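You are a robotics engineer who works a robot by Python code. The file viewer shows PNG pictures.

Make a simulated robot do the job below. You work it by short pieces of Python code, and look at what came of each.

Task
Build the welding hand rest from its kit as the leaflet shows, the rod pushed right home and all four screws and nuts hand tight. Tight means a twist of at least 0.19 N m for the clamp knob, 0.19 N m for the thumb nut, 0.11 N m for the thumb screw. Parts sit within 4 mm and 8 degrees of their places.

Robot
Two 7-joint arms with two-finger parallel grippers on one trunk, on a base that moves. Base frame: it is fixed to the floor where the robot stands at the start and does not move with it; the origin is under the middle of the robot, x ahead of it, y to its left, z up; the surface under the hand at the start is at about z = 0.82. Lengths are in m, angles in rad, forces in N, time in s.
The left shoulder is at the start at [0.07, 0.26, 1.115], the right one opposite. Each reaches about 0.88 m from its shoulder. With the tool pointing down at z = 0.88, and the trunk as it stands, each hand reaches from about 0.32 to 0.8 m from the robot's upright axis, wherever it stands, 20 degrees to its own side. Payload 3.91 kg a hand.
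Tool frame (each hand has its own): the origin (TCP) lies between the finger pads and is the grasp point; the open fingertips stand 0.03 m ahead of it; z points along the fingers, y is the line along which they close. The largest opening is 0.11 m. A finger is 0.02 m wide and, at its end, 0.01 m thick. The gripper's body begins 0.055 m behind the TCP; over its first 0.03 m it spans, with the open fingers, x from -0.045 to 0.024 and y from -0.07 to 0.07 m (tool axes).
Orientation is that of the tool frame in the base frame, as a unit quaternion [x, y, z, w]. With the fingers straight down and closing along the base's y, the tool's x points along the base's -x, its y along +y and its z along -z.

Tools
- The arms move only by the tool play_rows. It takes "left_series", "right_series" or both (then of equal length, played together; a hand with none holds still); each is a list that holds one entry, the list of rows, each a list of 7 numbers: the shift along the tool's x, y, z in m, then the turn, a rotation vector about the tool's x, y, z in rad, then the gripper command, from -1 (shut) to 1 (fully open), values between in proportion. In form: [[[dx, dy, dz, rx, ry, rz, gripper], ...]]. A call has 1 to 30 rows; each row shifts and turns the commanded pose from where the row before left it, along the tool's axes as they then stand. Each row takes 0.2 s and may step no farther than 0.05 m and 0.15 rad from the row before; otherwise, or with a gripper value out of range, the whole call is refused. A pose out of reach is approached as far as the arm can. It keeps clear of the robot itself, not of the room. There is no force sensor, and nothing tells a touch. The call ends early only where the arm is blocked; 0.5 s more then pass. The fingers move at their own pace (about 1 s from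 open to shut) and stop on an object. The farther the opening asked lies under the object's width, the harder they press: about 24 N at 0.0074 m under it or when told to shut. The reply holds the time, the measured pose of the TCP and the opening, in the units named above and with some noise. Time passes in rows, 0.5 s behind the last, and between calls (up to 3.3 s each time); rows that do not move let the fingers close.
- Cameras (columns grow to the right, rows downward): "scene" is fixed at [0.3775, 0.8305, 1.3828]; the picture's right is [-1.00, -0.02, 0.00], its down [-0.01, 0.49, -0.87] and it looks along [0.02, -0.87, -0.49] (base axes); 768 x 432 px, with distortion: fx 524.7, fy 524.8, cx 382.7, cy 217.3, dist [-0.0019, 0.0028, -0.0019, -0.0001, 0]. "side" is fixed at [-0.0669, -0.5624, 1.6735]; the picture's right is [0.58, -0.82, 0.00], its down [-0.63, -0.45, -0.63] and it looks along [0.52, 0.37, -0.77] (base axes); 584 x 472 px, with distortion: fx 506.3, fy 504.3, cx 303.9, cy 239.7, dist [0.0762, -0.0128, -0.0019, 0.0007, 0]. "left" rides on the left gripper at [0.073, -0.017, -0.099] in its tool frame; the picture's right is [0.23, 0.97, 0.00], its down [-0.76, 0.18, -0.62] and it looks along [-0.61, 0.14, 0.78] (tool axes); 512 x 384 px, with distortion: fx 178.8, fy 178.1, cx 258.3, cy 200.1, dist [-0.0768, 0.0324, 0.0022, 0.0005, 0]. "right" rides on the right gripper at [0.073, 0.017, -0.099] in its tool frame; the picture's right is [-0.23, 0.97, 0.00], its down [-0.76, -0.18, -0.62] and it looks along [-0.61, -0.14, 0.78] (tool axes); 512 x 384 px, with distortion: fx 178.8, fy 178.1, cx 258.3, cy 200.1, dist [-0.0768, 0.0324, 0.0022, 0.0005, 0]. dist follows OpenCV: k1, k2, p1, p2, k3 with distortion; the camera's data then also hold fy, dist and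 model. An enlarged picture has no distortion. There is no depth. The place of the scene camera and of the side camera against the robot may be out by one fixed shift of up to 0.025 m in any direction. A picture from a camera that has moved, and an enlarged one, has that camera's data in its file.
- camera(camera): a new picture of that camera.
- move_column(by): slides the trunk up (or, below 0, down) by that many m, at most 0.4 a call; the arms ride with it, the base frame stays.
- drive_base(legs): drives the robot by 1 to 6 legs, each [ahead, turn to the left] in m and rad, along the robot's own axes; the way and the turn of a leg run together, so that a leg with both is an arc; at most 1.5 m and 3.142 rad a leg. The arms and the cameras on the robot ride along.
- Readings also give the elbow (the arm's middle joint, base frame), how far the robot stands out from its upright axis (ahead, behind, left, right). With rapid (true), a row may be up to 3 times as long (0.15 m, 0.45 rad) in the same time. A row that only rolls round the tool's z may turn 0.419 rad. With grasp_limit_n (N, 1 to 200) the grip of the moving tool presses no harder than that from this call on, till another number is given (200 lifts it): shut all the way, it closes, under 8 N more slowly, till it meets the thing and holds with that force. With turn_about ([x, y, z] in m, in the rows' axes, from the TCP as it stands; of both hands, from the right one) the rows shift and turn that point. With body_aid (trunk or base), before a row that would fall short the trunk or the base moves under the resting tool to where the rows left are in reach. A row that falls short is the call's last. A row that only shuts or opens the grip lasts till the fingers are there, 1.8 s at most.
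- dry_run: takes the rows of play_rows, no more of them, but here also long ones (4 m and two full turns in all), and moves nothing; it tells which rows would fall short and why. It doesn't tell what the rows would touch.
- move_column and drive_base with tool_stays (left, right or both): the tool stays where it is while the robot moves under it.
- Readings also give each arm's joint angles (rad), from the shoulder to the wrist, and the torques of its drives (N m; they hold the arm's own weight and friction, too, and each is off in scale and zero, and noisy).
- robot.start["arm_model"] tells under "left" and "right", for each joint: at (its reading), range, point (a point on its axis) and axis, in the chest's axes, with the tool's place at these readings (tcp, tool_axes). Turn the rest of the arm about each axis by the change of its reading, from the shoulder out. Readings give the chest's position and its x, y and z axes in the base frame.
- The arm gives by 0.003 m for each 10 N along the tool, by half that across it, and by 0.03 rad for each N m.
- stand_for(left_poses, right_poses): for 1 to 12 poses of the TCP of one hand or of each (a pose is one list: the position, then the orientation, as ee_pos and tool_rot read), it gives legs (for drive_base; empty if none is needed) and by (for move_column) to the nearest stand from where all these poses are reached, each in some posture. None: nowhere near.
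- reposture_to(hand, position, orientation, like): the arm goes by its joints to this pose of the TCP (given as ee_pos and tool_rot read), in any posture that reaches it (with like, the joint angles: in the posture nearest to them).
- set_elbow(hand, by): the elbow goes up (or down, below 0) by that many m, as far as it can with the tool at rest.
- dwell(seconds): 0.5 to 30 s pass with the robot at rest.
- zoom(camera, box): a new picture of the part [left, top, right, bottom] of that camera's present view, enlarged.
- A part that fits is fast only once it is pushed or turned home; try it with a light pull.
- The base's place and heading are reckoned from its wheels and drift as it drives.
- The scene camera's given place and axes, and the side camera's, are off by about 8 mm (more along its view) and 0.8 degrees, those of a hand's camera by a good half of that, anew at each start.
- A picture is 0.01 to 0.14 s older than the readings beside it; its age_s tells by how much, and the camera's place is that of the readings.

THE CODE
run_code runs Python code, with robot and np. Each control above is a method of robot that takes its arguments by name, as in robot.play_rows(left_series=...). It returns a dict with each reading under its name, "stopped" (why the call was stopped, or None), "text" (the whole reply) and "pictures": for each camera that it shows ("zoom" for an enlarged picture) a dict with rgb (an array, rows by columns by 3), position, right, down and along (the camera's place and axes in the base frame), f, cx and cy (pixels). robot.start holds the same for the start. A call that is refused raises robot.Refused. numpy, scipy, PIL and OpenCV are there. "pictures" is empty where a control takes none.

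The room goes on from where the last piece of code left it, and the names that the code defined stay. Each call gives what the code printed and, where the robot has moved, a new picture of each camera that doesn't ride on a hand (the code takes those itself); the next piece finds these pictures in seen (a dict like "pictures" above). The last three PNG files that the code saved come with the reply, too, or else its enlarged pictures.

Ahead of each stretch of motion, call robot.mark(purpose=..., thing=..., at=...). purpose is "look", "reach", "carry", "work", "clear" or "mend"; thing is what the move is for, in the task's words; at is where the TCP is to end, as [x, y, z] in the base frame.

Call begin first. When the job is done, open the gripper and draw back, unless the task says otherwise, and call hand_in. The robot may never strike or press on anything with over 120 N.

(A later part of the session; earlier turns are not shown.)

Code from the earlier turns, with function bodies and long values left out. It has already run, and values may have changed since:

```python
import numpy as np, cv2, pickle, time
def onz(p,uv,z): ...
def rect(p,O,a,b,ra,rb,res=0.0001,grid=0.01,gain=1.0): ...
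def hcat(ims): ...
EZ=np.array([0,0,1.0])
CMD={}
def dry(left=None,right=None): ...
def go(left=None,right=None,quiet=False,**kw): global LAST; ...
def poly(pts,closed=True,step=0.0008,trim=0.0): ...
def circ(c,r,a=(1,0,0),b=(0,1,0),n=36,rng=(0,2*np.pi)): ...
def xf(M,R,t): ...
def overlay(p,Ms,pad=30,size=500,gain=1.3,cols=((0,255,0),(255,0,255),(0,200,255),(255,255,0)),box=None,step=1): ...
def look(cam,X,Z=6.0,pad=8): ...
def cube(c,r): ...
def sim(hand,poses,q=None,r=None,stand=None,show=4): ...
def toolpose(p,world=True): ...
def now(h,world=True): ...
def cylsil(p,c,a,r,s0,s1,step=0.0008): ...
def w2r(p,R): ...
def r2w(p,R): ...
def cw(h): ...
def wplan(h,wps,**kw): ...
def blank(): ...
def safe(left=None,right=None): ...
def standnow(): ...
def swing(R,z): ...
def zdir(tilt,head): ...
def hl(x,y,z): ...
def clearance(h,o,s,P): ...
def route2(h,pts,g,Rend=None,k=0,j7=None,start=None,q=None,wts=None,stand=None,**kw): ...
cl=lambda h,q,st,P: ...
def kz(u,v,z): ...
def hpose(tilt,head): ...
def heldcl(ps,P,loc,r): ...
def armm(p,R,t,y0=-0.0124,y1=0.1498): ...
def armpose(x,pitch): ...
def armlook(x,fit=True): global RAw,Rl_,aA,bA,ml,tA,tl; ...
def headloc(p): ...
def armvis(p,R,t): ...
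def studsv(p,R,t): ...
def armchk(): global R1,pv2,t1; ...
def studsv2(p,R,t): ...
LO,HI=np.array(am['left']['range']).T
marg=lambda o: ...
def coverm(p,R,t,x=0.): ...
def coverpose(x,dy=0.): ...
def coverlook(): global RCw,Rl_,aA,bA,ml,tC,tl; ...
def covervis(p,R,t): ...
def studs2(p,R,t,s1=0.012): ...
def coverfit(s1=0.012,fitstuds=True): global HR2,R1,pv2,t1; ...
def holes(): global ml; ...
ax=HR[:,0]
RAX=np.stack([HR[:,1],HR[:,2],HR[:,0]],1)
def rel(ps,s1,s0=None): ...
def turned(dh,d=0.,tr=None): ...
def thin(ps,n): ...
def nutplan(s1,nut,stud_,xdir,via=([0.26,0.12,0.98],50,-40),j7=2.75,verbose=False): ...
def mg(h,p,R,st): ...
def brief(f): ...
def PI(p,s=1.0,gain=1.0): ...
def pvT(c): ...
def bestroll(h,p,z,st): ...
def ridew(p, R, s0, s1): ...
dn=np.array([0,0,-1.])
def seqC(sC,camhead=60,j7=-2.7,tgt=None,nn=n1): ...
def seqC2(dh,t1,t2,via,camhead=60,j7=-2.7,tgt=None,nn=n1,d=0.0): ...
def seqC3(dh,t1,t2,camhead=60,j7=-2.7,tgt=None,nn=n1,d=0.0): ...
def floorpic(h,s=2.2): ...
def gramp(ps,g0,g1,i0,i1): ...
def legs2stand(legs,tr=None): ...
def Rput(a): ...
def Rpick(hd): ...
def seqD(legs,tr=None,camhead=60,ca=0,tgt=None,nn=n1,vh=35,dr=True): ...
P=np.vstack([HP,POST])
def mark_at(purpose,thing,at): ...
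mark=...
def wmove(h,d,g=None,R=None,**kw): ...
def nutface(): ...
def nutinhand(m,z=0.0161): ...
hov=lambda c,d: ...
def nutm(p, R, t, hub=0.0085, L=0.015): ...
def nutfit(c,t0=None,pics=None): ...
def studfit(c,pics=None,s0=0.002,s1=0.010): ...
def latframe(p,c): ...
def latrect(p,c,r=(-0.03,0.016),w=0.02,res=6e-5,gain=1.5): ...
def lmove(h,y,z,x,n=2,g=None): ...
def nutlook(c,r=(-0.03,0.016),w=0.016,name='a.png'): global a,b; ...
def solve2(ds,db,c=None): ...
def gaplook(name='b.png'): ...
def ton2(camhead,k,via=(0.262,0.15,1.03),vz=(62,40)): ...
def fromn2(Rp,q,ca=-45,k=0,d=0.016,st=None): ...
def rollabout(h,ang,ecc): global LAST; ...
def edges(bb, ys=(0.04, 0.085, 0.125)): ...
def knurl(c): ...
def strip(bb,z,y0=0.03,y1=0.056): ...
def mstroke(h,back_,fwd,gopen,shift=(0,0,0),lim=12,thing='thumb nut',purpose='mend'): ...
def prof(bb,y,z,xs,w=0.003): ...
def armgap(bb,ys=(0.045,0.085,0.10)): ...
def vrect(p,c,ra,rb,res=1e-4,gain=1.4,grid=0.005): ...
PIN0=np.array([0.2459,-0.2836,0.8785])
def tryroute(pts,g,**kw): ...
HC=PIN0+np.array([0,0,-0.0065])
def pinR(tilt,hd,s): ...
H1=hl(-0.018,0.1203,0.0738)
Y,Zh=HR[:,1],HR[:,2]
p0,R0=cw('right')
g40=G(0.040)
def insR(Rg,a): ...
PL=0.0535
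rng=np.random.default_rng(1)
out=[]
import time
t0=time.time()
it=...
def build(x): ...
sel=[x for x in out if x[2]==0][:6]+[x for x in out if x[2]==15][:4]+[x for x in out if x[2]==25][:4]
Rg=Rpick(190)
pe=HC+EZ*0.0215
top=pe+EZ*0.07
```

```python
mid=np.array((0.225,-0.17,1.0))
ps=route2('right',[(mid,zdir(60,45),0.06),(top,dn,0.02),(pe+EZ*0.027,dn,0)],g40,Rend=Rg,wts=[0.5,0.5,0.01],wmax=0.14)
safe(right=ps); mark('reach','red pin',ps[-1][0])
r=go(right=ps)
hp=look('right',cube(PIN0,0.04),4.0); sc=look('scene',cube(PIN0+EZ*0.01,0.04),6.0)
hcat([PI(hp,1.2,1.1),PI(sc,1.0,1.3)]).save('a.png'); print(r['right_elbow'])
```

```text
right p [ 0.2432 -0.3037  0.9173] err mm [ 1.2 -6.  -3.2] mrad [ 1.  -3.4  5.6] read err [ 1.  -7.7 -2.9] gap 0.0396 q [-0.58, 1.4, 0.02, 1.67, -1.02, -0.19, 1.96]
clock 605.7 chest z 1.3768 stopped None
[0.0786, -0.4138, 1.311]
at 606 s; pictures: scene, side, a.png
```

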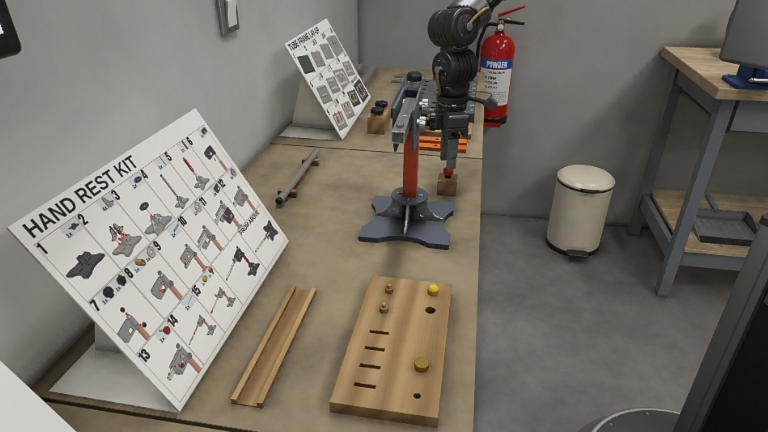

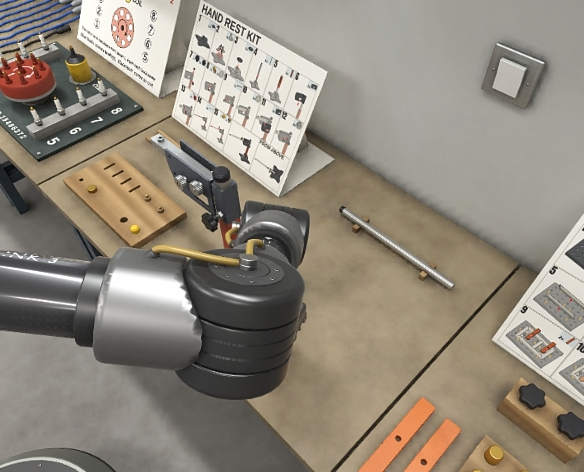

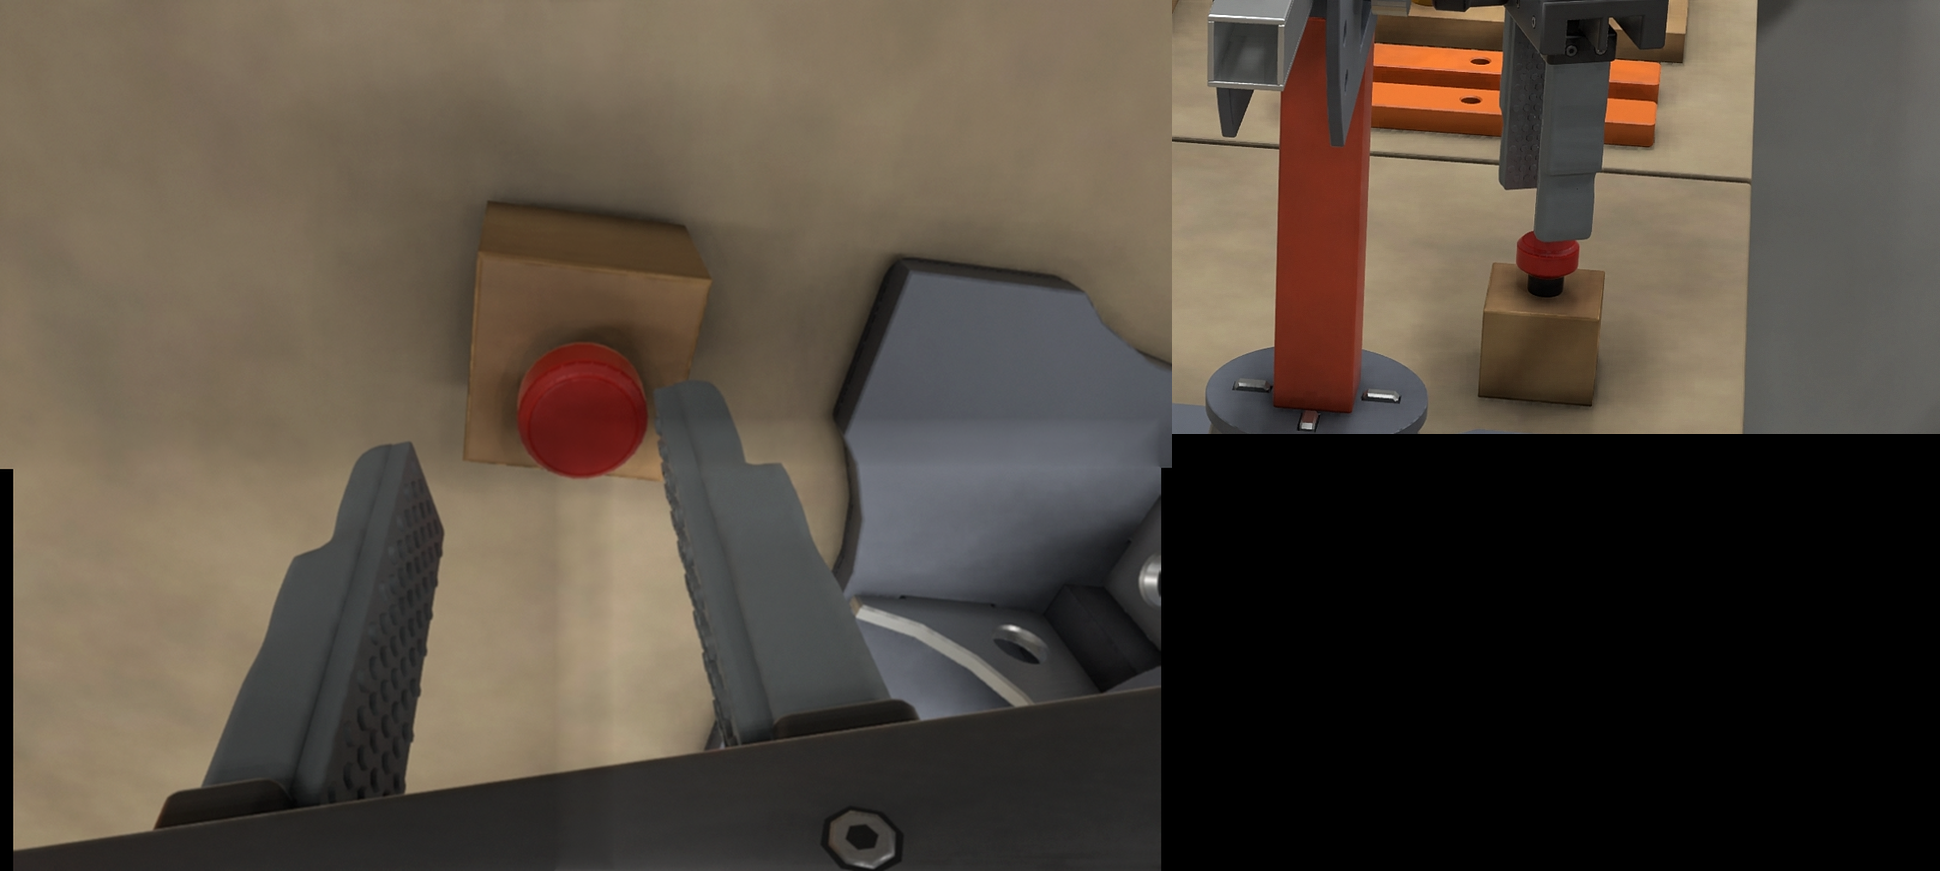

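```python
tp,tR=toolpose(hp)
Xh=onz(hp,(584/1.2,423/1.2),0.8785); print('pin by hand cam',Xh,'tool',tp,'in tool mm',tR.T@(Xh-tp)*1000,'by fixed',tR.T@(PIN0-tp)*1000)
def fingers(tp,tR,gap):
    Ms=[]
    for s in (1,-1):
        Ms.append(np.array([tp+tR@q for q in poly([np.array(v) for v in [(-0.0095,s*gap/2,0.0),(-0.0095,s*gap/2,0.029),(0.0095,s*gap/2,0.029),(0.0095,s*gap/2,0.0)]],closed=False)]))
        Ms.append(np.array([tp+tR@q for q in poly([np.array(v) for v in [(-0.0095,s*(gap/2+0.01),0.005),(-0.0095,s*(gap/2+0.01),0.029),(0.0095,s*(gap/2+0.01),0.029),(0.0095,s*(gap/2+0.01),0.005)]],closed=False)]))
    return np.vstack(Ms)
F=fingers(tp,tR,0.0396)
C=np.vstack([circ(PIN0,0.0095,n=90),circ(PIN0-EZ*0.002,0.012,n=90),circ(PIN0-EZ*0.011,0.012,n=90)])
hcat([overlay(hp,[F,C],size=700),overlay(sc,[F,C],size=700)]).save('a.png')
```

```text
pin by hand cam [ 0.2446 -0.2819  0.8785] tool [ 0.2472 -0.2896  0.9173] in tool mm [ 1.2788  8.0184 38.848 ] by fixed [ 0.3209  6.1414 38.8505]
Traceback (most recent call last):
  File "code315", line 9, in <module>
    F=fingers(tp,tR,0.0396)
  File "code315", line 6, in fingers
    Ms.append(np.array([tp+tR@q for q in poly([np.array(v) for v in [(-0.0095,s*gap/2,0.0),(-0.0095,s*gap/2,0.029),(0.0095,s*gap/2,0.029),(0.0095,s*gap/2,0.0)]],closed=False)]))
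                           ~~^~
ValueError: matmul: Input operand 1 has a mismatch in its core dimension 0, with gufunc signature (n?,k),(k,m?)->(n?,m?) (size 6 is different from 3)
at 606 s; pictures: none, as the robot has not moved
```

```python
def fingers(tp,tR,gap):
    Ms=[]
    for s in (1,-1):
        for y,z0 in ((gap/2,0.0),(gap/2+0.01,0.005)):
            Ms.append(xf(poly([np.array(v) for v in [(-0.0095,s*y,z0),(-0.0095,s*y,0.029),(0.0095,s*y,0.029),(0.0095,s*y,z0)]],closed=False),tR,tp))
    return np.vstack(Ms)
F=fingers(tp,tR,0.0396)
C=np.vstack([circ(PIN0,0.0095,n=90),circ(PIN0-EZ*0.002,0.012,n=90),circ(PIN0-EZ*0.011,0.012,n=90)])
hcat([overlay(hp,[F,C],size=700),overlay(sc,[F,C],size=700)]).save('a.png')
```

```text
at 606 s; pictures: a.png
```

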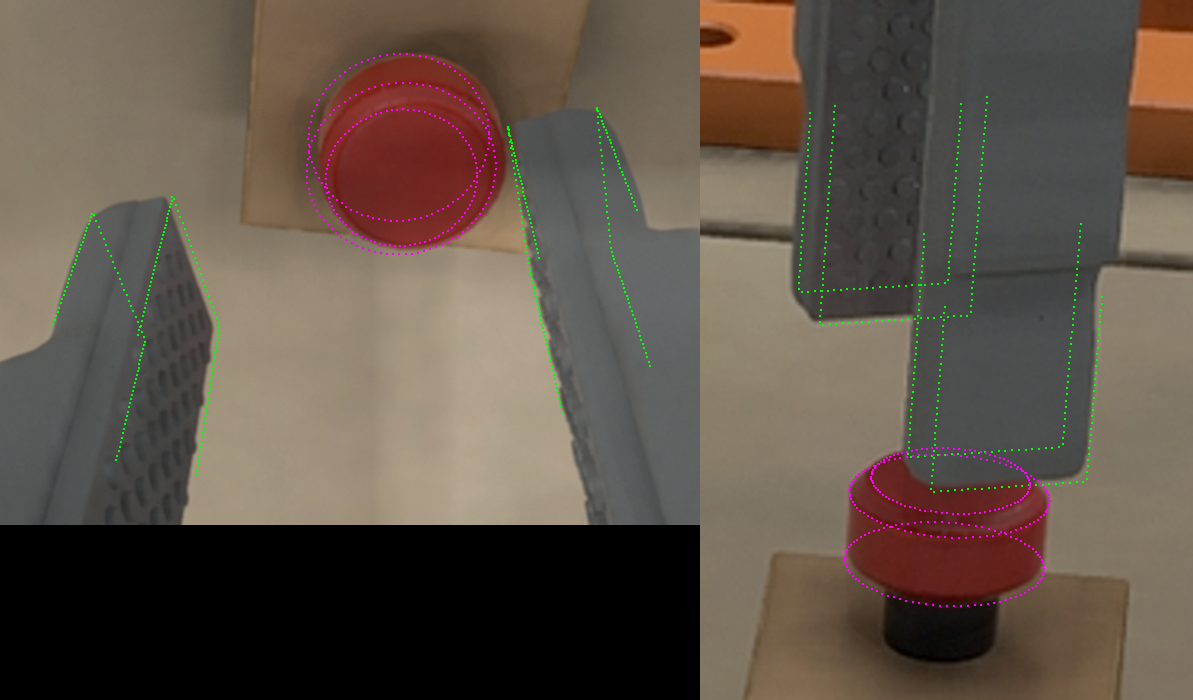

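```python
p,R=cw('right')
d=tR@np.array([0.001,0.0078,0.0239]); dl=d*np.array([1,1,0])
ps=wplan('right',[(p+dl-EZ*0.005,R,g40,0.003),(p+d,R,g40,0)],vmax=0.012)
safe(right=ps); mark('reach','red pin',ps[-1][0]); r=go(right=ps)
hp=look('right',cube(PIN0,0.03),5.0); sc=look('scene',cube(PIN0+EZ*0.01,0.04),6.0)
tp,tR=toolpose(hp); F=fingers(tp,tR,0.0396); C=xf(np.vstack([circ((0,0,0.015),0.0095,n=90),circ((0,0,0.017),0.012,n=90),circ((0,0,0.026),0.012,n=90)]),tR,tp)
hcat([overlay(hp,[F,C],size=700),overlay(sc,[F,C],size=700)]).save('a.png'); print(tR.T@(PIN0-tp)*1000)
```

```text
right p [ 0.2402 -0.2948  0.8942] err mm [ 0.3 -4.7 -2.4] mrad [ 2.6 -3.8  5.8] read err [-0.6 -5.3 -2.6] gap 0.0396 q [-0.42, 1.32, -0.09, 1.63, -1.06, -0.26, 1.91]
clock 606.8 chest z 1.3768 stopped None
[-1.3474 -3.1267 15.6713]
at 607 s; pictures: scene, side, a.png
```

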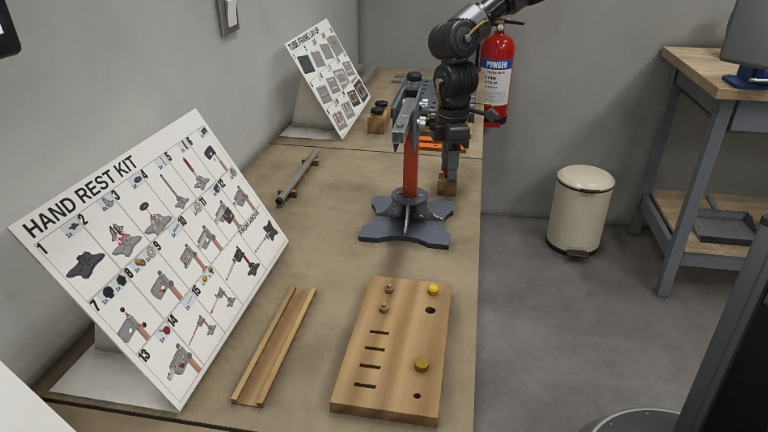

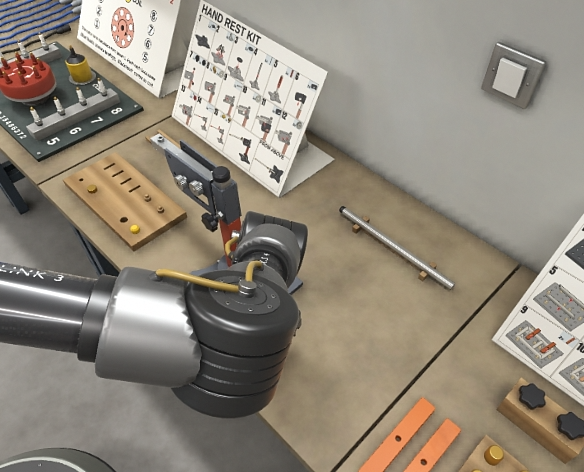

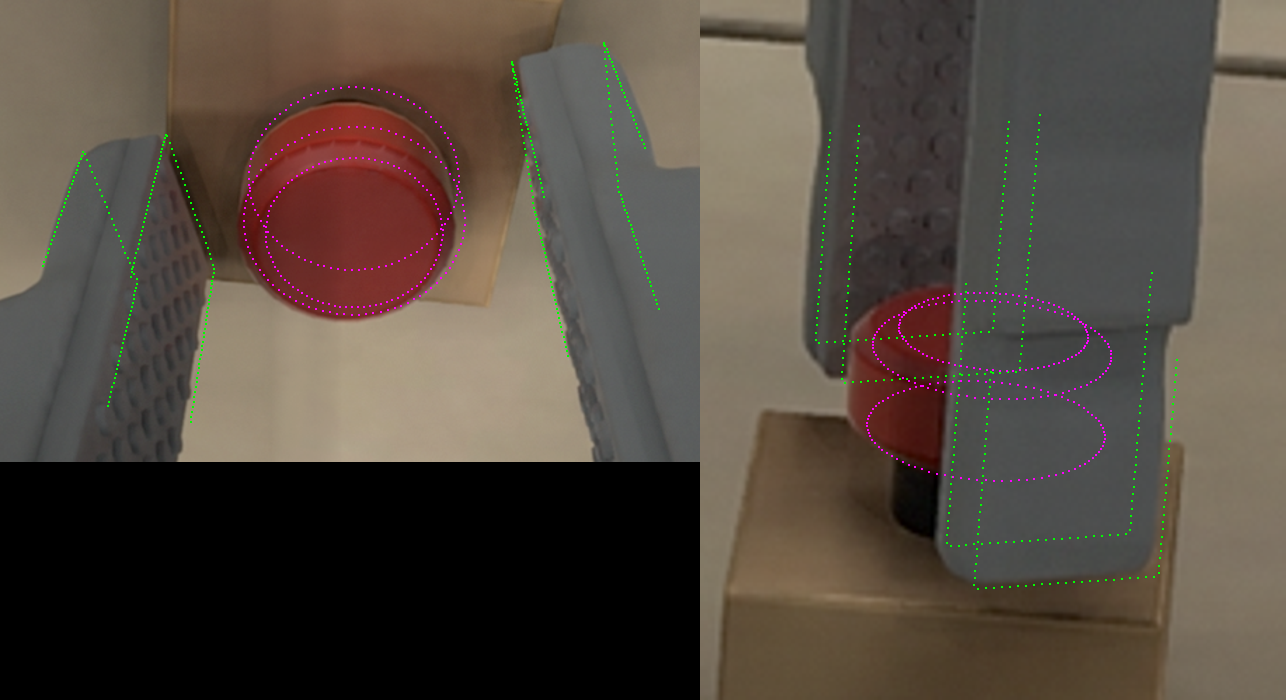

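```python
p,R,g=CMD['right']
p2=p+R@np.array([-0.001,-0.0007,0])
ps=[(p2,R,g40),(p2,R,-1.0)]
safe(right=ps); mark('reach','red pin',p2); r=go(right=ps,grasp_limit_n=18)
hp=look('right',cube(PIN0,0.03),5.0)
tp,tR=toolpose(hp); F=fingers(tp,tR,0.023); C=xf(np.vstack([circ((0,0,0.015),0.0095,n=90),circ((0,0,0.017),0.012,n=90),circ((0,0,0.026),0.012,n=90)]),tR,tp)
overlay(hp,[F,C],size=700).save('a.png')
```

```text
right p [ 0.2417 -0.2961  0.8937] err mm [ 0.7 -5.5 -2.9] mrad [ 2.7 -1.9  6. ] read err [ 0.1 -5.8 -1.6] gap 0.0229 q [-0.41, 1.32, -0.1, 1.62, -1.06, -0.26, 1.91]
clock 608.2 chest z 1.3768 stopped None
at 608 s; pictures: scene, side, a.png
```

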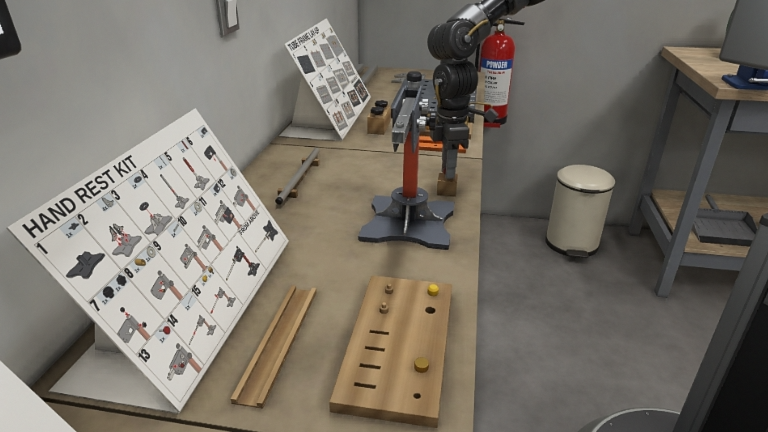

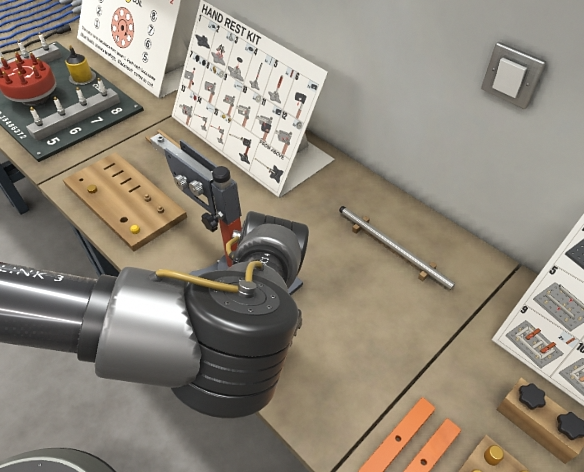

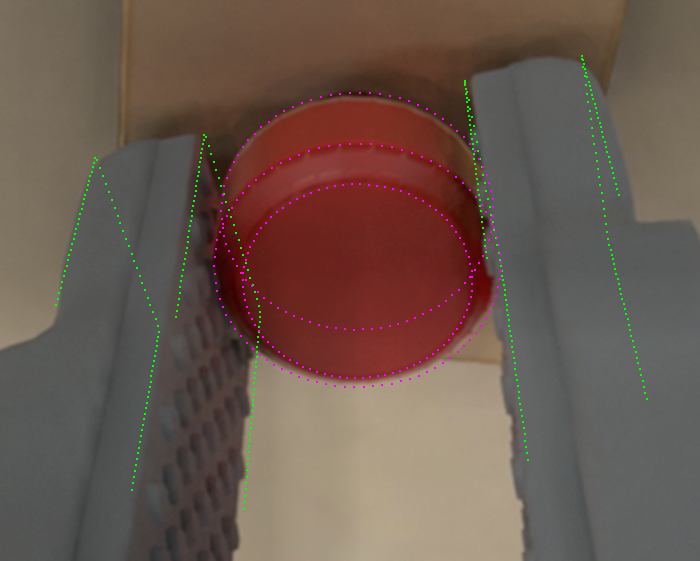

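```python
ps=wmove('right',EZ*0.055,g=-1.0,vmax=0.012)
safe(right=ps); mark('carry','red pin',ps[-1][0]); r=go(right=ps)
tp,tR=now('right')
hp=look('right',cube(tp+tR[:,2]*0.045,0.035),6.0); sc=look('scene',cube(tp-EZ*0.05,0.05),6.0)
hcat([PI(hp,1.2,1.1),PI(sc,1.2,1.3)]).save('a.png')
```

```text
right p [ 0.2407 -0.2956  0.9478] err mm [-0.3 -5.  -3.8] mrad [ 3.1 -1.7  5.8] read err [-0.1 -5.8 -3.4] gap 0.0229 q [-0.8, 1.41, 0.32, 1.76, -1.11, -0.2, 2.02]
clock 609.8 chest z 1.3768 stopped None
at 610 s; pictures: scene, side
```

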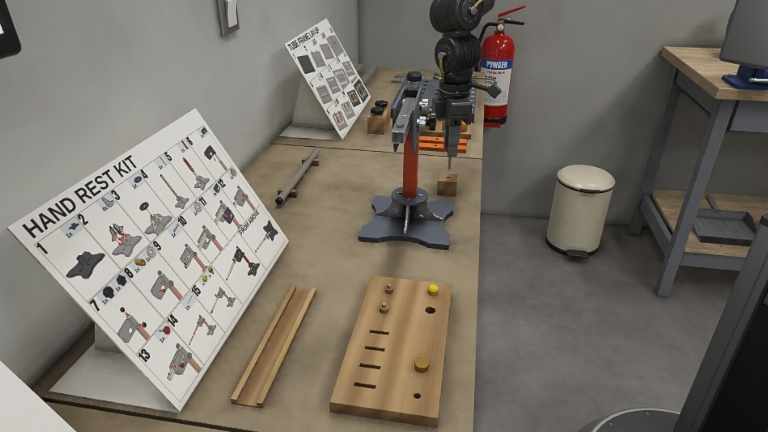

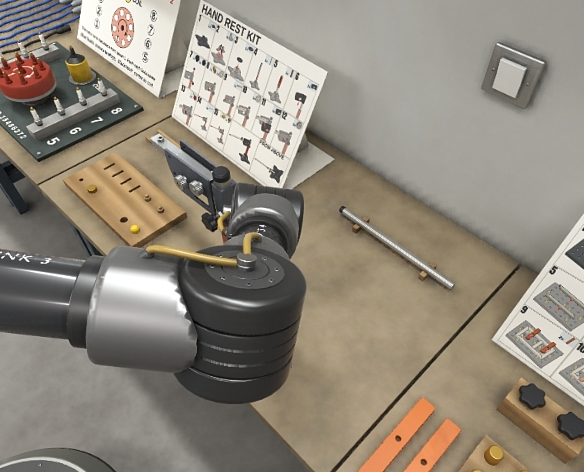

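```python
tp,tR=toolpose(hp)
i1=rect(sc,tp,tR[:,0],-tR[:,2],(-0.025,0.025),(-0.085,-0.01),res=8e-5,grid=0.005,gain=1.4)
i2=rect(hp,tp,tR[:,1],-tR[:,2],(-0.025,0.025),(-0.085,-0.01),res=8e-5,grid=0.005,gain=1.2)
hcat([i1,i2]).save('c.png')
```

```text
at 610 s; pictures: c.png
```

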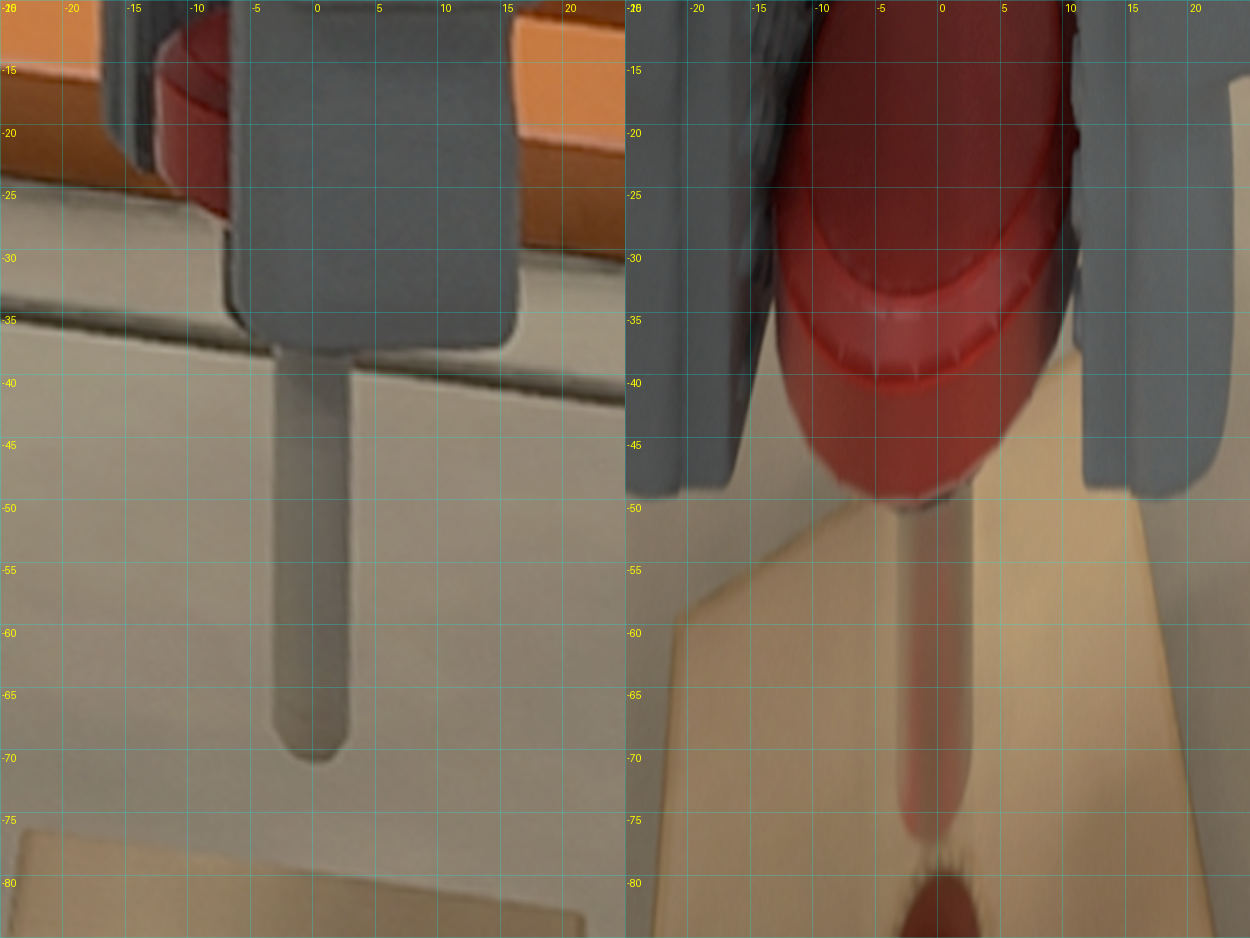

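```python
TIPZ=0.0703
axp=ax+0.024*Y+0.026*Zh; axp/=np.linalg.norm(axp)
H1c=hl(-0.0187,0.121,0.0712)
Ri=swing(Rput(30),axp)
eR=np.array([-0.001,-0.0055,-0.004])
pi_=H1c-axp*(TIPZ+0.010)-eR
p0,R0=cw('right'); cand=[]
for mid,mt,mh in [((0.205,-0.17,1.02),60,45),((0.205,-0.17,1.02),70,35),((0.205,-0.17,1.02),70,20),((0.215,-0.19,1.02),55,25),((0.215,-0.19,1.02),60,10),((0.215,-0.17,1.04),75,50)]:
    ps=route2('right',[(np.array(mid),zdir(mt,mh),0.06),(pi_-axp*0.02,axp,0.015),(pi_,axp,0)],-1.0,Rend=Ri,wts=[0.5,0.5,0.001],wmax=0.13)
    o2=sim('right',ps,show=0); m=np.minimum(o2[:,:7]-LO,HI-o2[:,:7]).min(0)
    tips=np.array([r2w(p+R[:,2]*TIPZ,R)[0] for p,R,g in ps]); dt=np.linalg.norm(tips[:-4,None]-P[None],axis=2).min()
    print(mid,mt,mh,len(ps),'err',o2[:,7].max().round(1),np.round(m,2),np.round(o2[-1,:7],2),'step',np.abs(np.diff(o2[:,:7],axis=0)).max().round(2),clearance('right',o2,standnow(),P).min(),round(dt*1000),dry(right=ps)[:100]); cand.append(ps)
```

```text
(0.205, -0.17, 1.02) 60 45 27 err 0.0 [0.3  0.01 1.67 0.17 0.28 1.67 0.4 ] [-0.21 -0.38  0.22  2.25  0.38 -0.21  2.17] step 0.28 80.0 26 right hand would fall short: row 22 (row 22: the arm would meet the robot's body; short by 0.016 m a
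(0.205, -0.17, 1.02) 70 35 27 err 0.0 [0.28 0.01 1.68 0.2  0.29 1.75 0.64] [-0.21 -0.38  0.22  2.25  0.38 -0.21  2.17] step 0.25 82.0 25 right hand would fall short: row 21 (row 21: the arm would meet the robot's body; short by 0.009 m a
(0.205, -0.17, 1.02) 70 20 27 err 0.0 [0.27 0.01 1.72 0.19 0.3  1.7  0.82] [-0.21 -0.38  0.22  2.25  0.38 -0.21  2.17] step 0.19 82.0 21 right hand would fall short: row 21 (row 21: the arm would meet the robot's body; short by 0.019 m a
(0.215, -0.19, 1.02) 55 25 27 err 0.0 [0.28 0.01 1.69 0.14 0.28 1.52 0.49] [-0.21 -0.38  0.22  2.25  0.38 -0.21  2.17] step 0.23 81.0 19 right hand would fall short: row 21 (row 21: the arm would meet the robot's body; short by 0.009 m a
(0.215, -0.19, 1.02) 60 10 28 err 0.0 [0.27 0.01 1.79 0.11 0.3  1.32 0.59] [-0.21 -0.38  0.21  2.25  0.39 -0.21  2.17] step 0.14 77.0 10 right hand would fall short: row 21 (row 21: the arm would meet the robot's body; short by 0.009 m a
(0.215, -0.17, 1.04) 75 50 27 err 0.0 [0.3  0.01 1.63 0.21 0.27 1.77 0.49] [-0.21 -0.38  0.22  2.25  0.38 -0.21  2.17] step 0.3 82.0 26 right hand would fall short: row 21 (row 21: the arm would meet the robot's body; short by 0.017 m a
at 610 s; pictures: scene, side
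```

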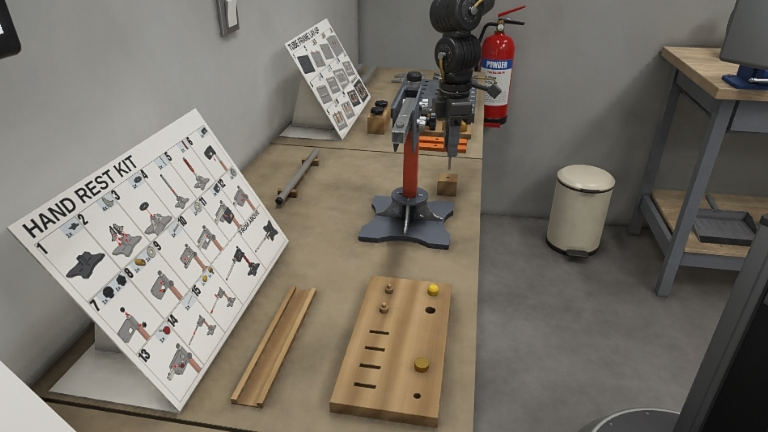

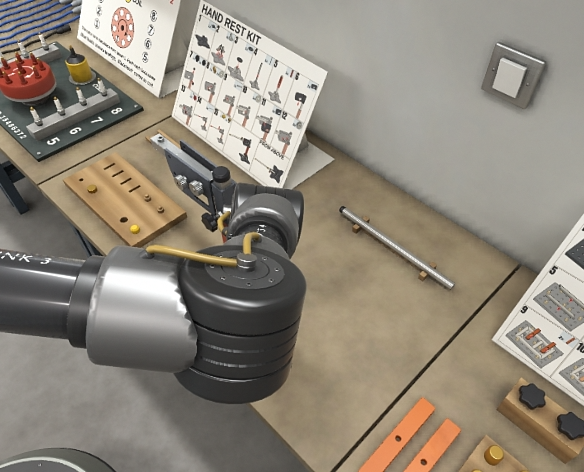

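```python
print(pi_)
def tipclear(ps):
    tips=np.array([r2w(p+R[:,2]*TIPZ,R)[0] for p,R,g in ps]); return np.round(np.linalg.norm(tips[:,None]-P[None],axis=2).min(1)*1000)
cand=[]
for w1,w2 in [(((0.195,-0.18,1.02),60,45),((0.205,-0.06,1.09),85,15)),(((0.195,-0.18,1.02),60,45),((0.215,-0.06,1.10),85,30)),(((0.195,-0.18,1.04),65,45),((0.21,-0.05,1.12),90,20)),(((0.195,-0.18,1.0),65,45),((0.21,-0.05,1.06),90,20))]:
  for a in (30,90):
    Ri=swing(Rput(a),axp)
    ps=route2('right',[(np.array(w1[0]),zdir(*w1[1:]),0.06),(np.array(w2[0]),zdir(*w2[1:]),0.03),(pi_,axp,0)],-1.0,Rend=Ri,wts=[0.5,0.35,0.15],wmax=0.135)
    o2=sim('right',ps,show=0); m=np.minimum(o2[:,:7]-LO,HI-o2[:,:7]).min(0)
    print(w1,w2,a,len(ps),'err',o2[:,7].max().round(1),np.round(o2[-1,:7],2),'step',np.abs(np.diff(o2[:,:7],axis=0)).max().round(2),tipclear(ps)[:-3].min(),dry(right=ps[:30])[:120]); cand.append(ps)
```

```text
[0.2635 0.0044 1.0997]
((0.195, -0.18, 1.02), 60, 45) ((0.205, -0.06, 1.09), 85, 15) 30 26 err 0.0 [-0.2  -0.4   0.23  2.25  0.36 -0.21  2.17] step 0.35 33.0 right hand would fall short: row 20 (row 20: the arm would meet the robot's body; short by 0.009 m and 0.07 rad; another
((0.195, -0.18, 1.02), 60, 45) ((0.205, -0.06, 1.09), 85, 15) 90 21 err 0.0 [-0.2  -0.4   0.23  2.25  0.36 -0.21  1.12] step 0.31 36.0 right hand would fall short: row 17 (row 17: the arm would meet the robot's body; short by 0.026 m and 0.14 rad; another
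((0.195, -0.18, 1.02), 60, 45) ((0.215, -0.06, 1.1), 85, 30) 30 26 err 0.0 [-0.2  -0.4   0.23  2.25  0.36 -0.21  2.17] step 0.29 30.0 right hand would fall short: row 21 (row 21: the arm would meet the robot's body; short by 0.013 m and 0.122 rad; anothe
((0.195, -0.18, 1.02), 60, 45) ((0.215, -0.06, 1.1), 85, 30) 90 22 err 0.0 [-0.2  -0.4   0.23  2.25  0.36 -0.21  1.12] step 0.31 30.0 right hand would fall short: row 18 (row 18: the arm would meet the robot's body; short by 0.015 m and 0.122 rad; anothe
((0.195, -0.18, 1.04), 65, 45) ((0.21, -0.05, 1.12), 90, 20) 30 26 err 0.0 [-0.2  -0.4   0.23  2.25  0.36 -0.21  2.17] step 0.37 34.0 right hand would fall short: row 20 (row 20: the arm would meet the robot's body; short by 0.009 m and 0.07 rad; another
((0.195, -0.18, 1.04), 65, 45) ((0.21, -0.05, 1.12), 90, 20) 90 22 err 0.0 [-0.2  -0.4   0.23  2.25  0.36 -0.21  1.12] step 0.29 35.0 right hand would fall short: row 17 (row 17: the arm would meet the robot's body; short by 0.019 m and 0.122 rad; anothe
((0.195, -0.18, 1.0), 65, 45) ((0.21, -0.05, 1.06), 90, 20) 30 26 err 0.0 [-0.2  -0.4   0.23  2.25  0.36 -0.21  2.17] step 0.27 33.0 right hand would fall short: row 21 (row 21: the arm would meet the robot's body; short by 0.01 m and 0.07 rad; another 
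((0.195, -0.18, 1.0), 65, 45) ((0.21, -0.05, 1.06), 90, 20) 90 22 err 0.0 [-0.2  -0.4   0.23  2.25  0.36 -0.21  1.12] step 0.27 34.0 right hand would fall short: row 18 (row 18: the arm would meet the robot's body; short by 0.021 m and 0.122 rad; anothe
at 610 s; pictures: scene, side
```

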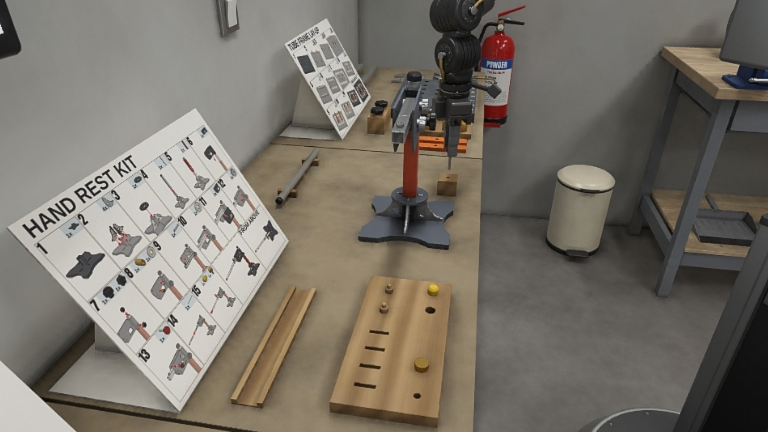

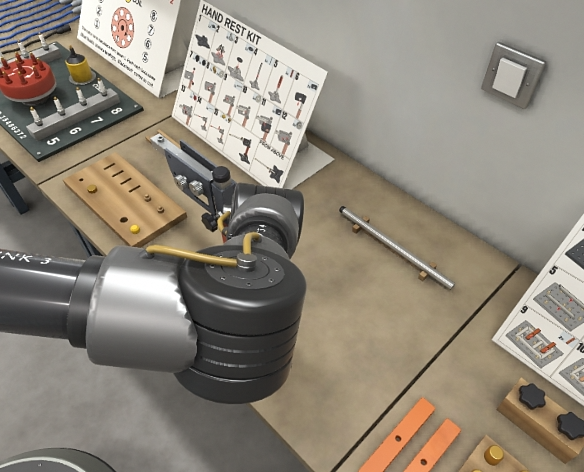

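```python
Ri=swing(Rput(60),axp)
def mk(w1,w2,v2,Ri=Ri):
    R1=swing(swing(R0,zdir(*w1[1:])),zdir(*w2[1:]))
    ps=route2('right',[(np.array(w1[0]),zdir(*w1[1:]),0.06),(np.array(w2[0]),zdir(*w2[1:]),0.03),(pi_,axp,0)],-1.0,Rend=Ri,wts=[0.55,0.3,0.15],wmax=0.147,vmax=v2)
    return ps
for w1,w2 in [(((0.195,-0.18,1.02),60,45),((0.225,-0.06,1.09),85,0)),(((0.2,-0.18,1.02),60,35),((0.225,-0.07,1.10),88,-8)),(((0.2,-0.18,1.0),60,35),((0.235,-0.05,1.02),80,-8)),(((0.2,-0.18,1.05),60,35),((0.225,-0.07,1.14),88,-8)),(((0.2,-0.18,1.05),55,35),((0.24,-0.05,1.15),70,0))]:
  for v2 in (0.03,0.017):
    ps=mk(w1,w2,v2)
    o2=sim('right',ps,show=0)
    print(w1,w2,v2,len(ps),tipclear(ps)[:-3].min(),dry(right=ps[:30])[:140])
print(np.round(o2[::2],2))
```

```text
((0.195, -0.18, 1.02), 60, 45) ((0.225, -0.06, 1.09), 85, 0) 0.03 21 25.0 right hand would fall short: row 17 (row 17: the arm would meet the robot's body; short by 0.023 m and 0.14 rad; another posture of the arm 
((0.195, -0.18, 1.02), 60, 45) ((0.225, -0.06, 1.09), 85, 0) 0.017 23 26.0 right hand would fall short: row 17 (row 17: the arm would meet the robot's body; short by 0.008 m and 0.052 rad; another posture of the arm
((0.2, -0.18, 1.02), 60, 35) ((0.225, -0.07, 1.1), 88, -8) 0.03 22 19.0 right hand would fall short: row 17 (row 17: the arm would meet the robot's body; short by 0.018 m and 0.122 rad; another posture of the arm
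((0.2, -0.18, 1.02), 60, 35) ((0.225, -0.07, 1.1), 88, -8) 0.017 24 19.0 right hand would fall short: row 17 (row 17: the arm would meet the robot's body; short by 0.016 m and 0.105 rad; another posture of the arm
((0.2, -0.18, 1.0), 60, 35) ((0.235, -0.05, 1.02), 80, -8) 0.03 22 22.0 right hand would fall short: row 16 (row 16: the arm would meet the robot's body; short by 0.006 m and 0.035 rad; another posture of the arm
((0.2, -0.18, 1.0), 60, 35) ((0.235, -0.05, 1.02), 80, -8) 0.017 25 21.0 right hand would fall short: row 17 (row 17: the arm would meet the robot's body; short by 0.015 m and 0.105 rad; another posture of the arm
((0.2, -0.18, 1.05), 60, 35) ((0.225, -0.07, 1.14), 88, -8) 0.03 22 26.0 right hand would fall short: row 17 (row 17: joint 4 at its end (1 is at the shoulder); short by 0.022 m and 0.14 rad; another posture of th
((0.2, -0.18, 1.05), 60, 35) ((0.225, -0.07, 1.14), 88, -8) 0.017 25 25.0 right hand would fall short: row 17, 18, 19, 20, 21, 22, 23 (row 17: joint 4 at its end (1 is at the shoulder); short by 0.009 m and 0.052 r
((0.2, -0.18, 1.05), 55, 35) ((0.24, -0.05, 1.15), 70, 0) 0.03 21 26.0 right hand would fall short: row 14, 15, 16 (row 14: joint 4 at its end (1 is at the shoulder); short by 0.028 m and 0.14 rad; another postu
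((0.2, -0.18, 1.05), 55, 35) ((0.24, -0.05, 1.15), 70, 0) 0.017 25 26.0 right hand would fall short: row 15, 16, 17, 18, 19 (row 15: joint 4 at its end (1 is at the shoulder); short by 0.014 m and 0.07 rad; anoth
[[ -0.83   1.34   0.45   1.8   -1.16  -0.21   2.06   0.     0.05  -0.43   1.31]
 [ -0.87   1.13   0.7    1.9   -1.22  -0.21   2.16   0.    -0.01  -0.44   1.27]
 [ -0.88   0.95   0.84   2.01  -1.18  -0.2    2.28   0.    -0.06  -0.44   1.23]
 [ -0.87   0.78   0.93   2.13  -1.11  -0.2    2.4    0.    -0.12  -0.43   1.2 ]
 [ -0.83   0.61   0.96   2.25  -1.02  -0.26   2.52   0.    -0.16  -0.4    1.16]
 [ -0.77   0.48   0.95   2.37  -0.93  -0.38   2.64   0.    -0.19  -0.37   1.13]
 [ -0.68   0.4    0.89   2.48  -0.88  -0.56   2.74   0.    -0.19  -0.34   1.1 ]
 [ -0.97   0.7    0.36   2.51   0.16  -0.82   2.45  50.21  -0.17  -0.42   1.19]
 [ -0.94   0.4    0.35   2.51   0.16  -0.96   2.3  178.36  -0.25  -0.36   1.15]
 [ -1.1    0.01   0.34   2.51   0.16  -1.02   2.1  371.29  -0.38  -0.27   1.18]
 [ -0.13  -0.4    0.42   2.51   0.24  -0.8    1.44  10.15  -0.2    0.01   1.02]
 [ -0.2   -0.4    0.28   2.38   0.33  -0.45   1.55   0.    -0.22   0.     1.03]
 [ -0.2   -0.4    0.23   2.25   0.36  -0.21   1.65   0.    -0.22   0.01   1.03]]
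at 610 s; pictures: scene, side
```

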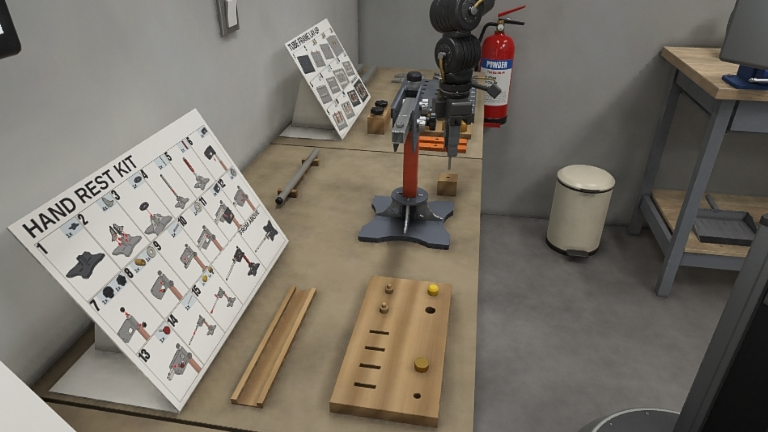

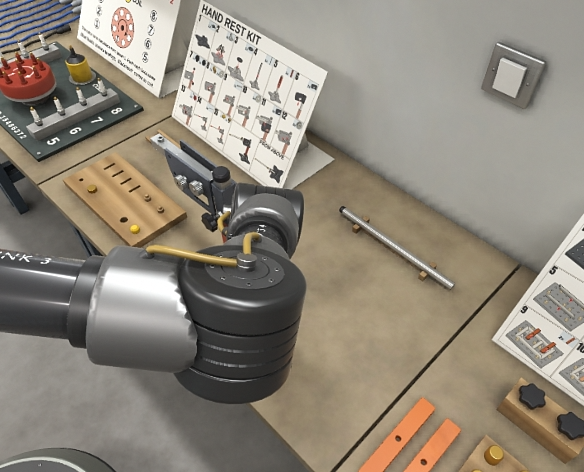

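```python
ps=mk(((0.195,-0.18,1.02),60,45),((0.215,-0.06,1.09),85,10),0.03)
print(tipclear(ps)); 
n=13
print(r2w(*ps[n-1][:2])[0],ps[n-1][1][:,2])
ps1=ps[:n]; safe(right=ps1); mark('carry','red pin',w2r(pi_,Ri)[0]); r=go(right=ps1); print(r['right_elbow']); blank()
```

```text
[149. 137. 125. 114. 105.  97.  92.  89.  82.  68.  55.  46.  42.  47.  47.  38.  32.  30.  24.  20.]
[ 0.2051 -0.1192  1.0555] [ 0.8596  0.43   -0.2761]
right p [ 0.2037 -0.1376  1.0512] err mm [-0.9 -5.2 -4.3] mrad [ 5.9 -4.   5.9] read err [-1.6 -4.2 -3. ] gap 0.0229 q [-0.63, 0.11, 0.85, 2.32, -0.7, -0.23, 2.31]
clock 613.6 chest z 1.3768 stopped None
[-0.2521, -0.2505, 1.0642]
at 614 s; pictures: scene, side, z.png
```

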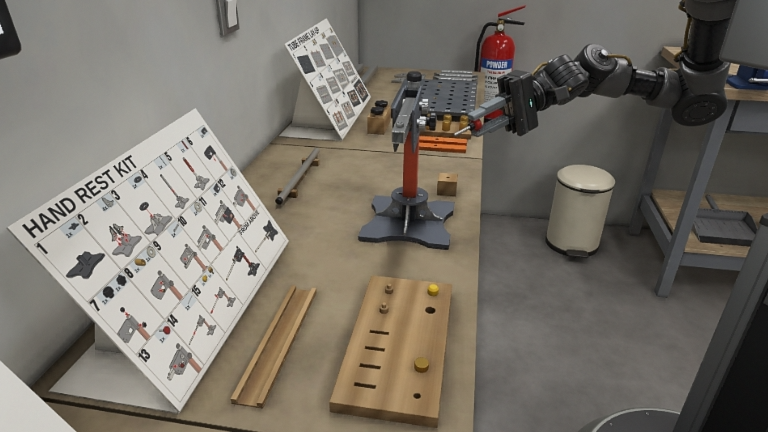

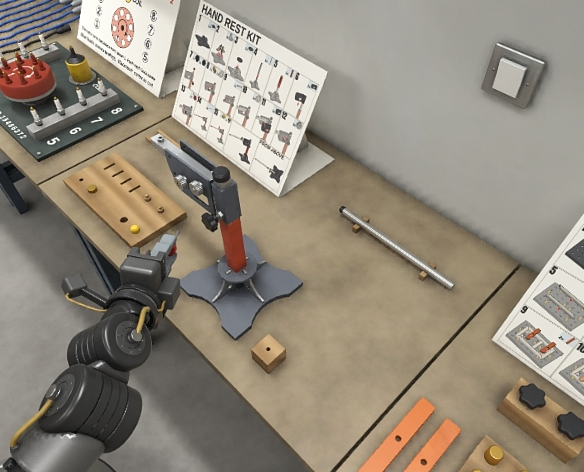

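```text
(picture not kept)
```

```python
p0,R0=cw('right'); cand=[]
for w,zz in [((0.225,-0.06,1.085),(85,0)),((0.22,-0.08,1.07),(88,-8)),((0.22,-0.05,1.07),(80,20)),((0.215,-0.10,1.06),(90,-15))]:
  for vm,wm in ((0.015,0.08),(0.008,0.04)):
    ps=route2('right',[(np.array(w),zdir(*zz),0.03),(pi_,axp,0)],-1.0,Rend=Ri,wmax=wm,vmax=vm)
    print(w,zz,vm,len(ps),tipclear(ps)[:-5].min(),dry(right=ps[:30])[:170]); cand.append(ps)
```

```text
(0.225, -0.06, 1.085) (85, 0) 0.015 14 25.0 every row is in reach
(0.225, -0.06, 1.085) (85, 0) 0.008 25 23.0 every row is in reach
(0.22, -0.08, 1.07) (88, -8) 0.015 17 24.0 every row is in reach
(0.22, -0.08, 1.07) (88, -8) 0.008 31 19.0 every row is in reach
(0.22, -0.05, 1.07) (80, 20) 0.015 14 34.0 every row is in reach
(0.22, -0.05, 1.07) (80, 20) 0.008 25 32.0 every row is in reach
(0.215, -0.1, 1.06) (90, -15) 0.015 19 15.0 every row is in reach
(0.215, -0.1, 1.06) (90, -15) 0.008 36 15.0 every row is in reach
at 614 s; pictures: scene, side
```

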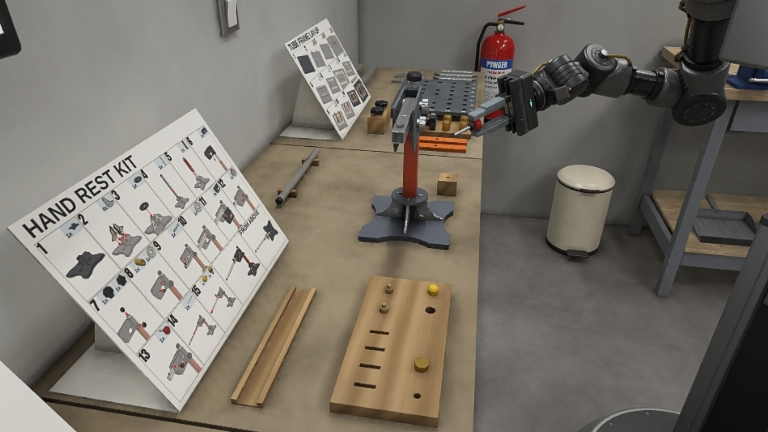

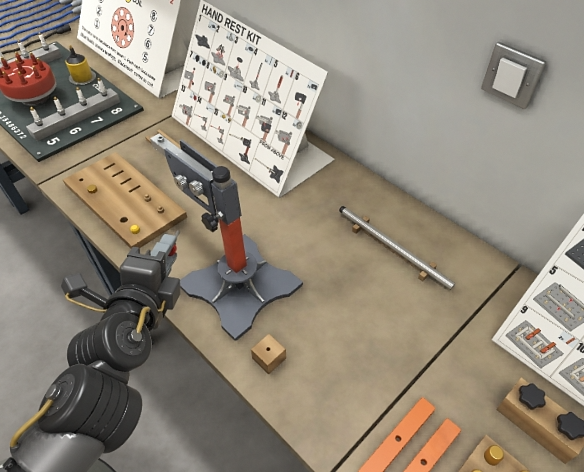

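```python
ps=route2('right',[(np.array((0.222,-0.05,1.075)),zdir(82,12),0.03),(pi_-axp*0.008,axp,0.004),(pi_,axp,0)],-1.0,Rend=Ri,wts=[0.6,0.4,0.001],wmax=0.08,vmax=0.015)
print(len(ps),tipclear(ps))
safe(right=ps); mark('carry','red pin',ps[-1][0]); r=go(right=ps)
def pinlook(name='a.png'):
    global hp,sc,sd
    c=H1c-ax*0.008
    hp=look('right',cube(c,0.025),6.0); sc=look('scene',cube(c,0.03),6.0); sd=look('side',cube(c,0.03),6.0)
    tp,tR=toolpose(hp)
    M=[]
    for p in (hp,sc,sd):
        A=np.vstack([circ(H1c,0.0035,Y,Zh,n=60)])
        B=np.vstack([cylsil(p,tp,tR[:,2],0.003,0.036,0.068),circ(tp+tR[:,2]*TIPZ,0.00175,tR[:,0],tR[:,1],n=30)])
        M.append(overlay(p,[A,B],size=600,pad=25,gain=1.6))
    hcat(M).save(name)
    print('tip rel hole (y,z,x) mm',RAX.T@(tp+tR[:,2]*TIPZ-H1c)*1000,'dir',RAX.T@tR[:,2])
pinlook()
```

```text
13 [43. 47. 53. 46. 39. 34. 31. 31. 33. 36. 32. 25. 20.]
right p [ 0.2622 -0.0156  1.095 ] err mm [-3.1 -5.6 -4.8] mrad [ 0.1 -5.5  6.3] read err [-3.1 -6.2 -2.4] gap 0.0229 q [-0.25, -0.14, -0.05, 2.25, 0.72, -0.2, 1.69]
clock 617.7 chest z 1.3775 stopped None
tip rel hole (y,z,x) mm [ -0.3189  -0.6556 -11.9763] dir [0.0302 0.0315 0.999 ]
at 618 s; pictures: scene, side, a.png
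```

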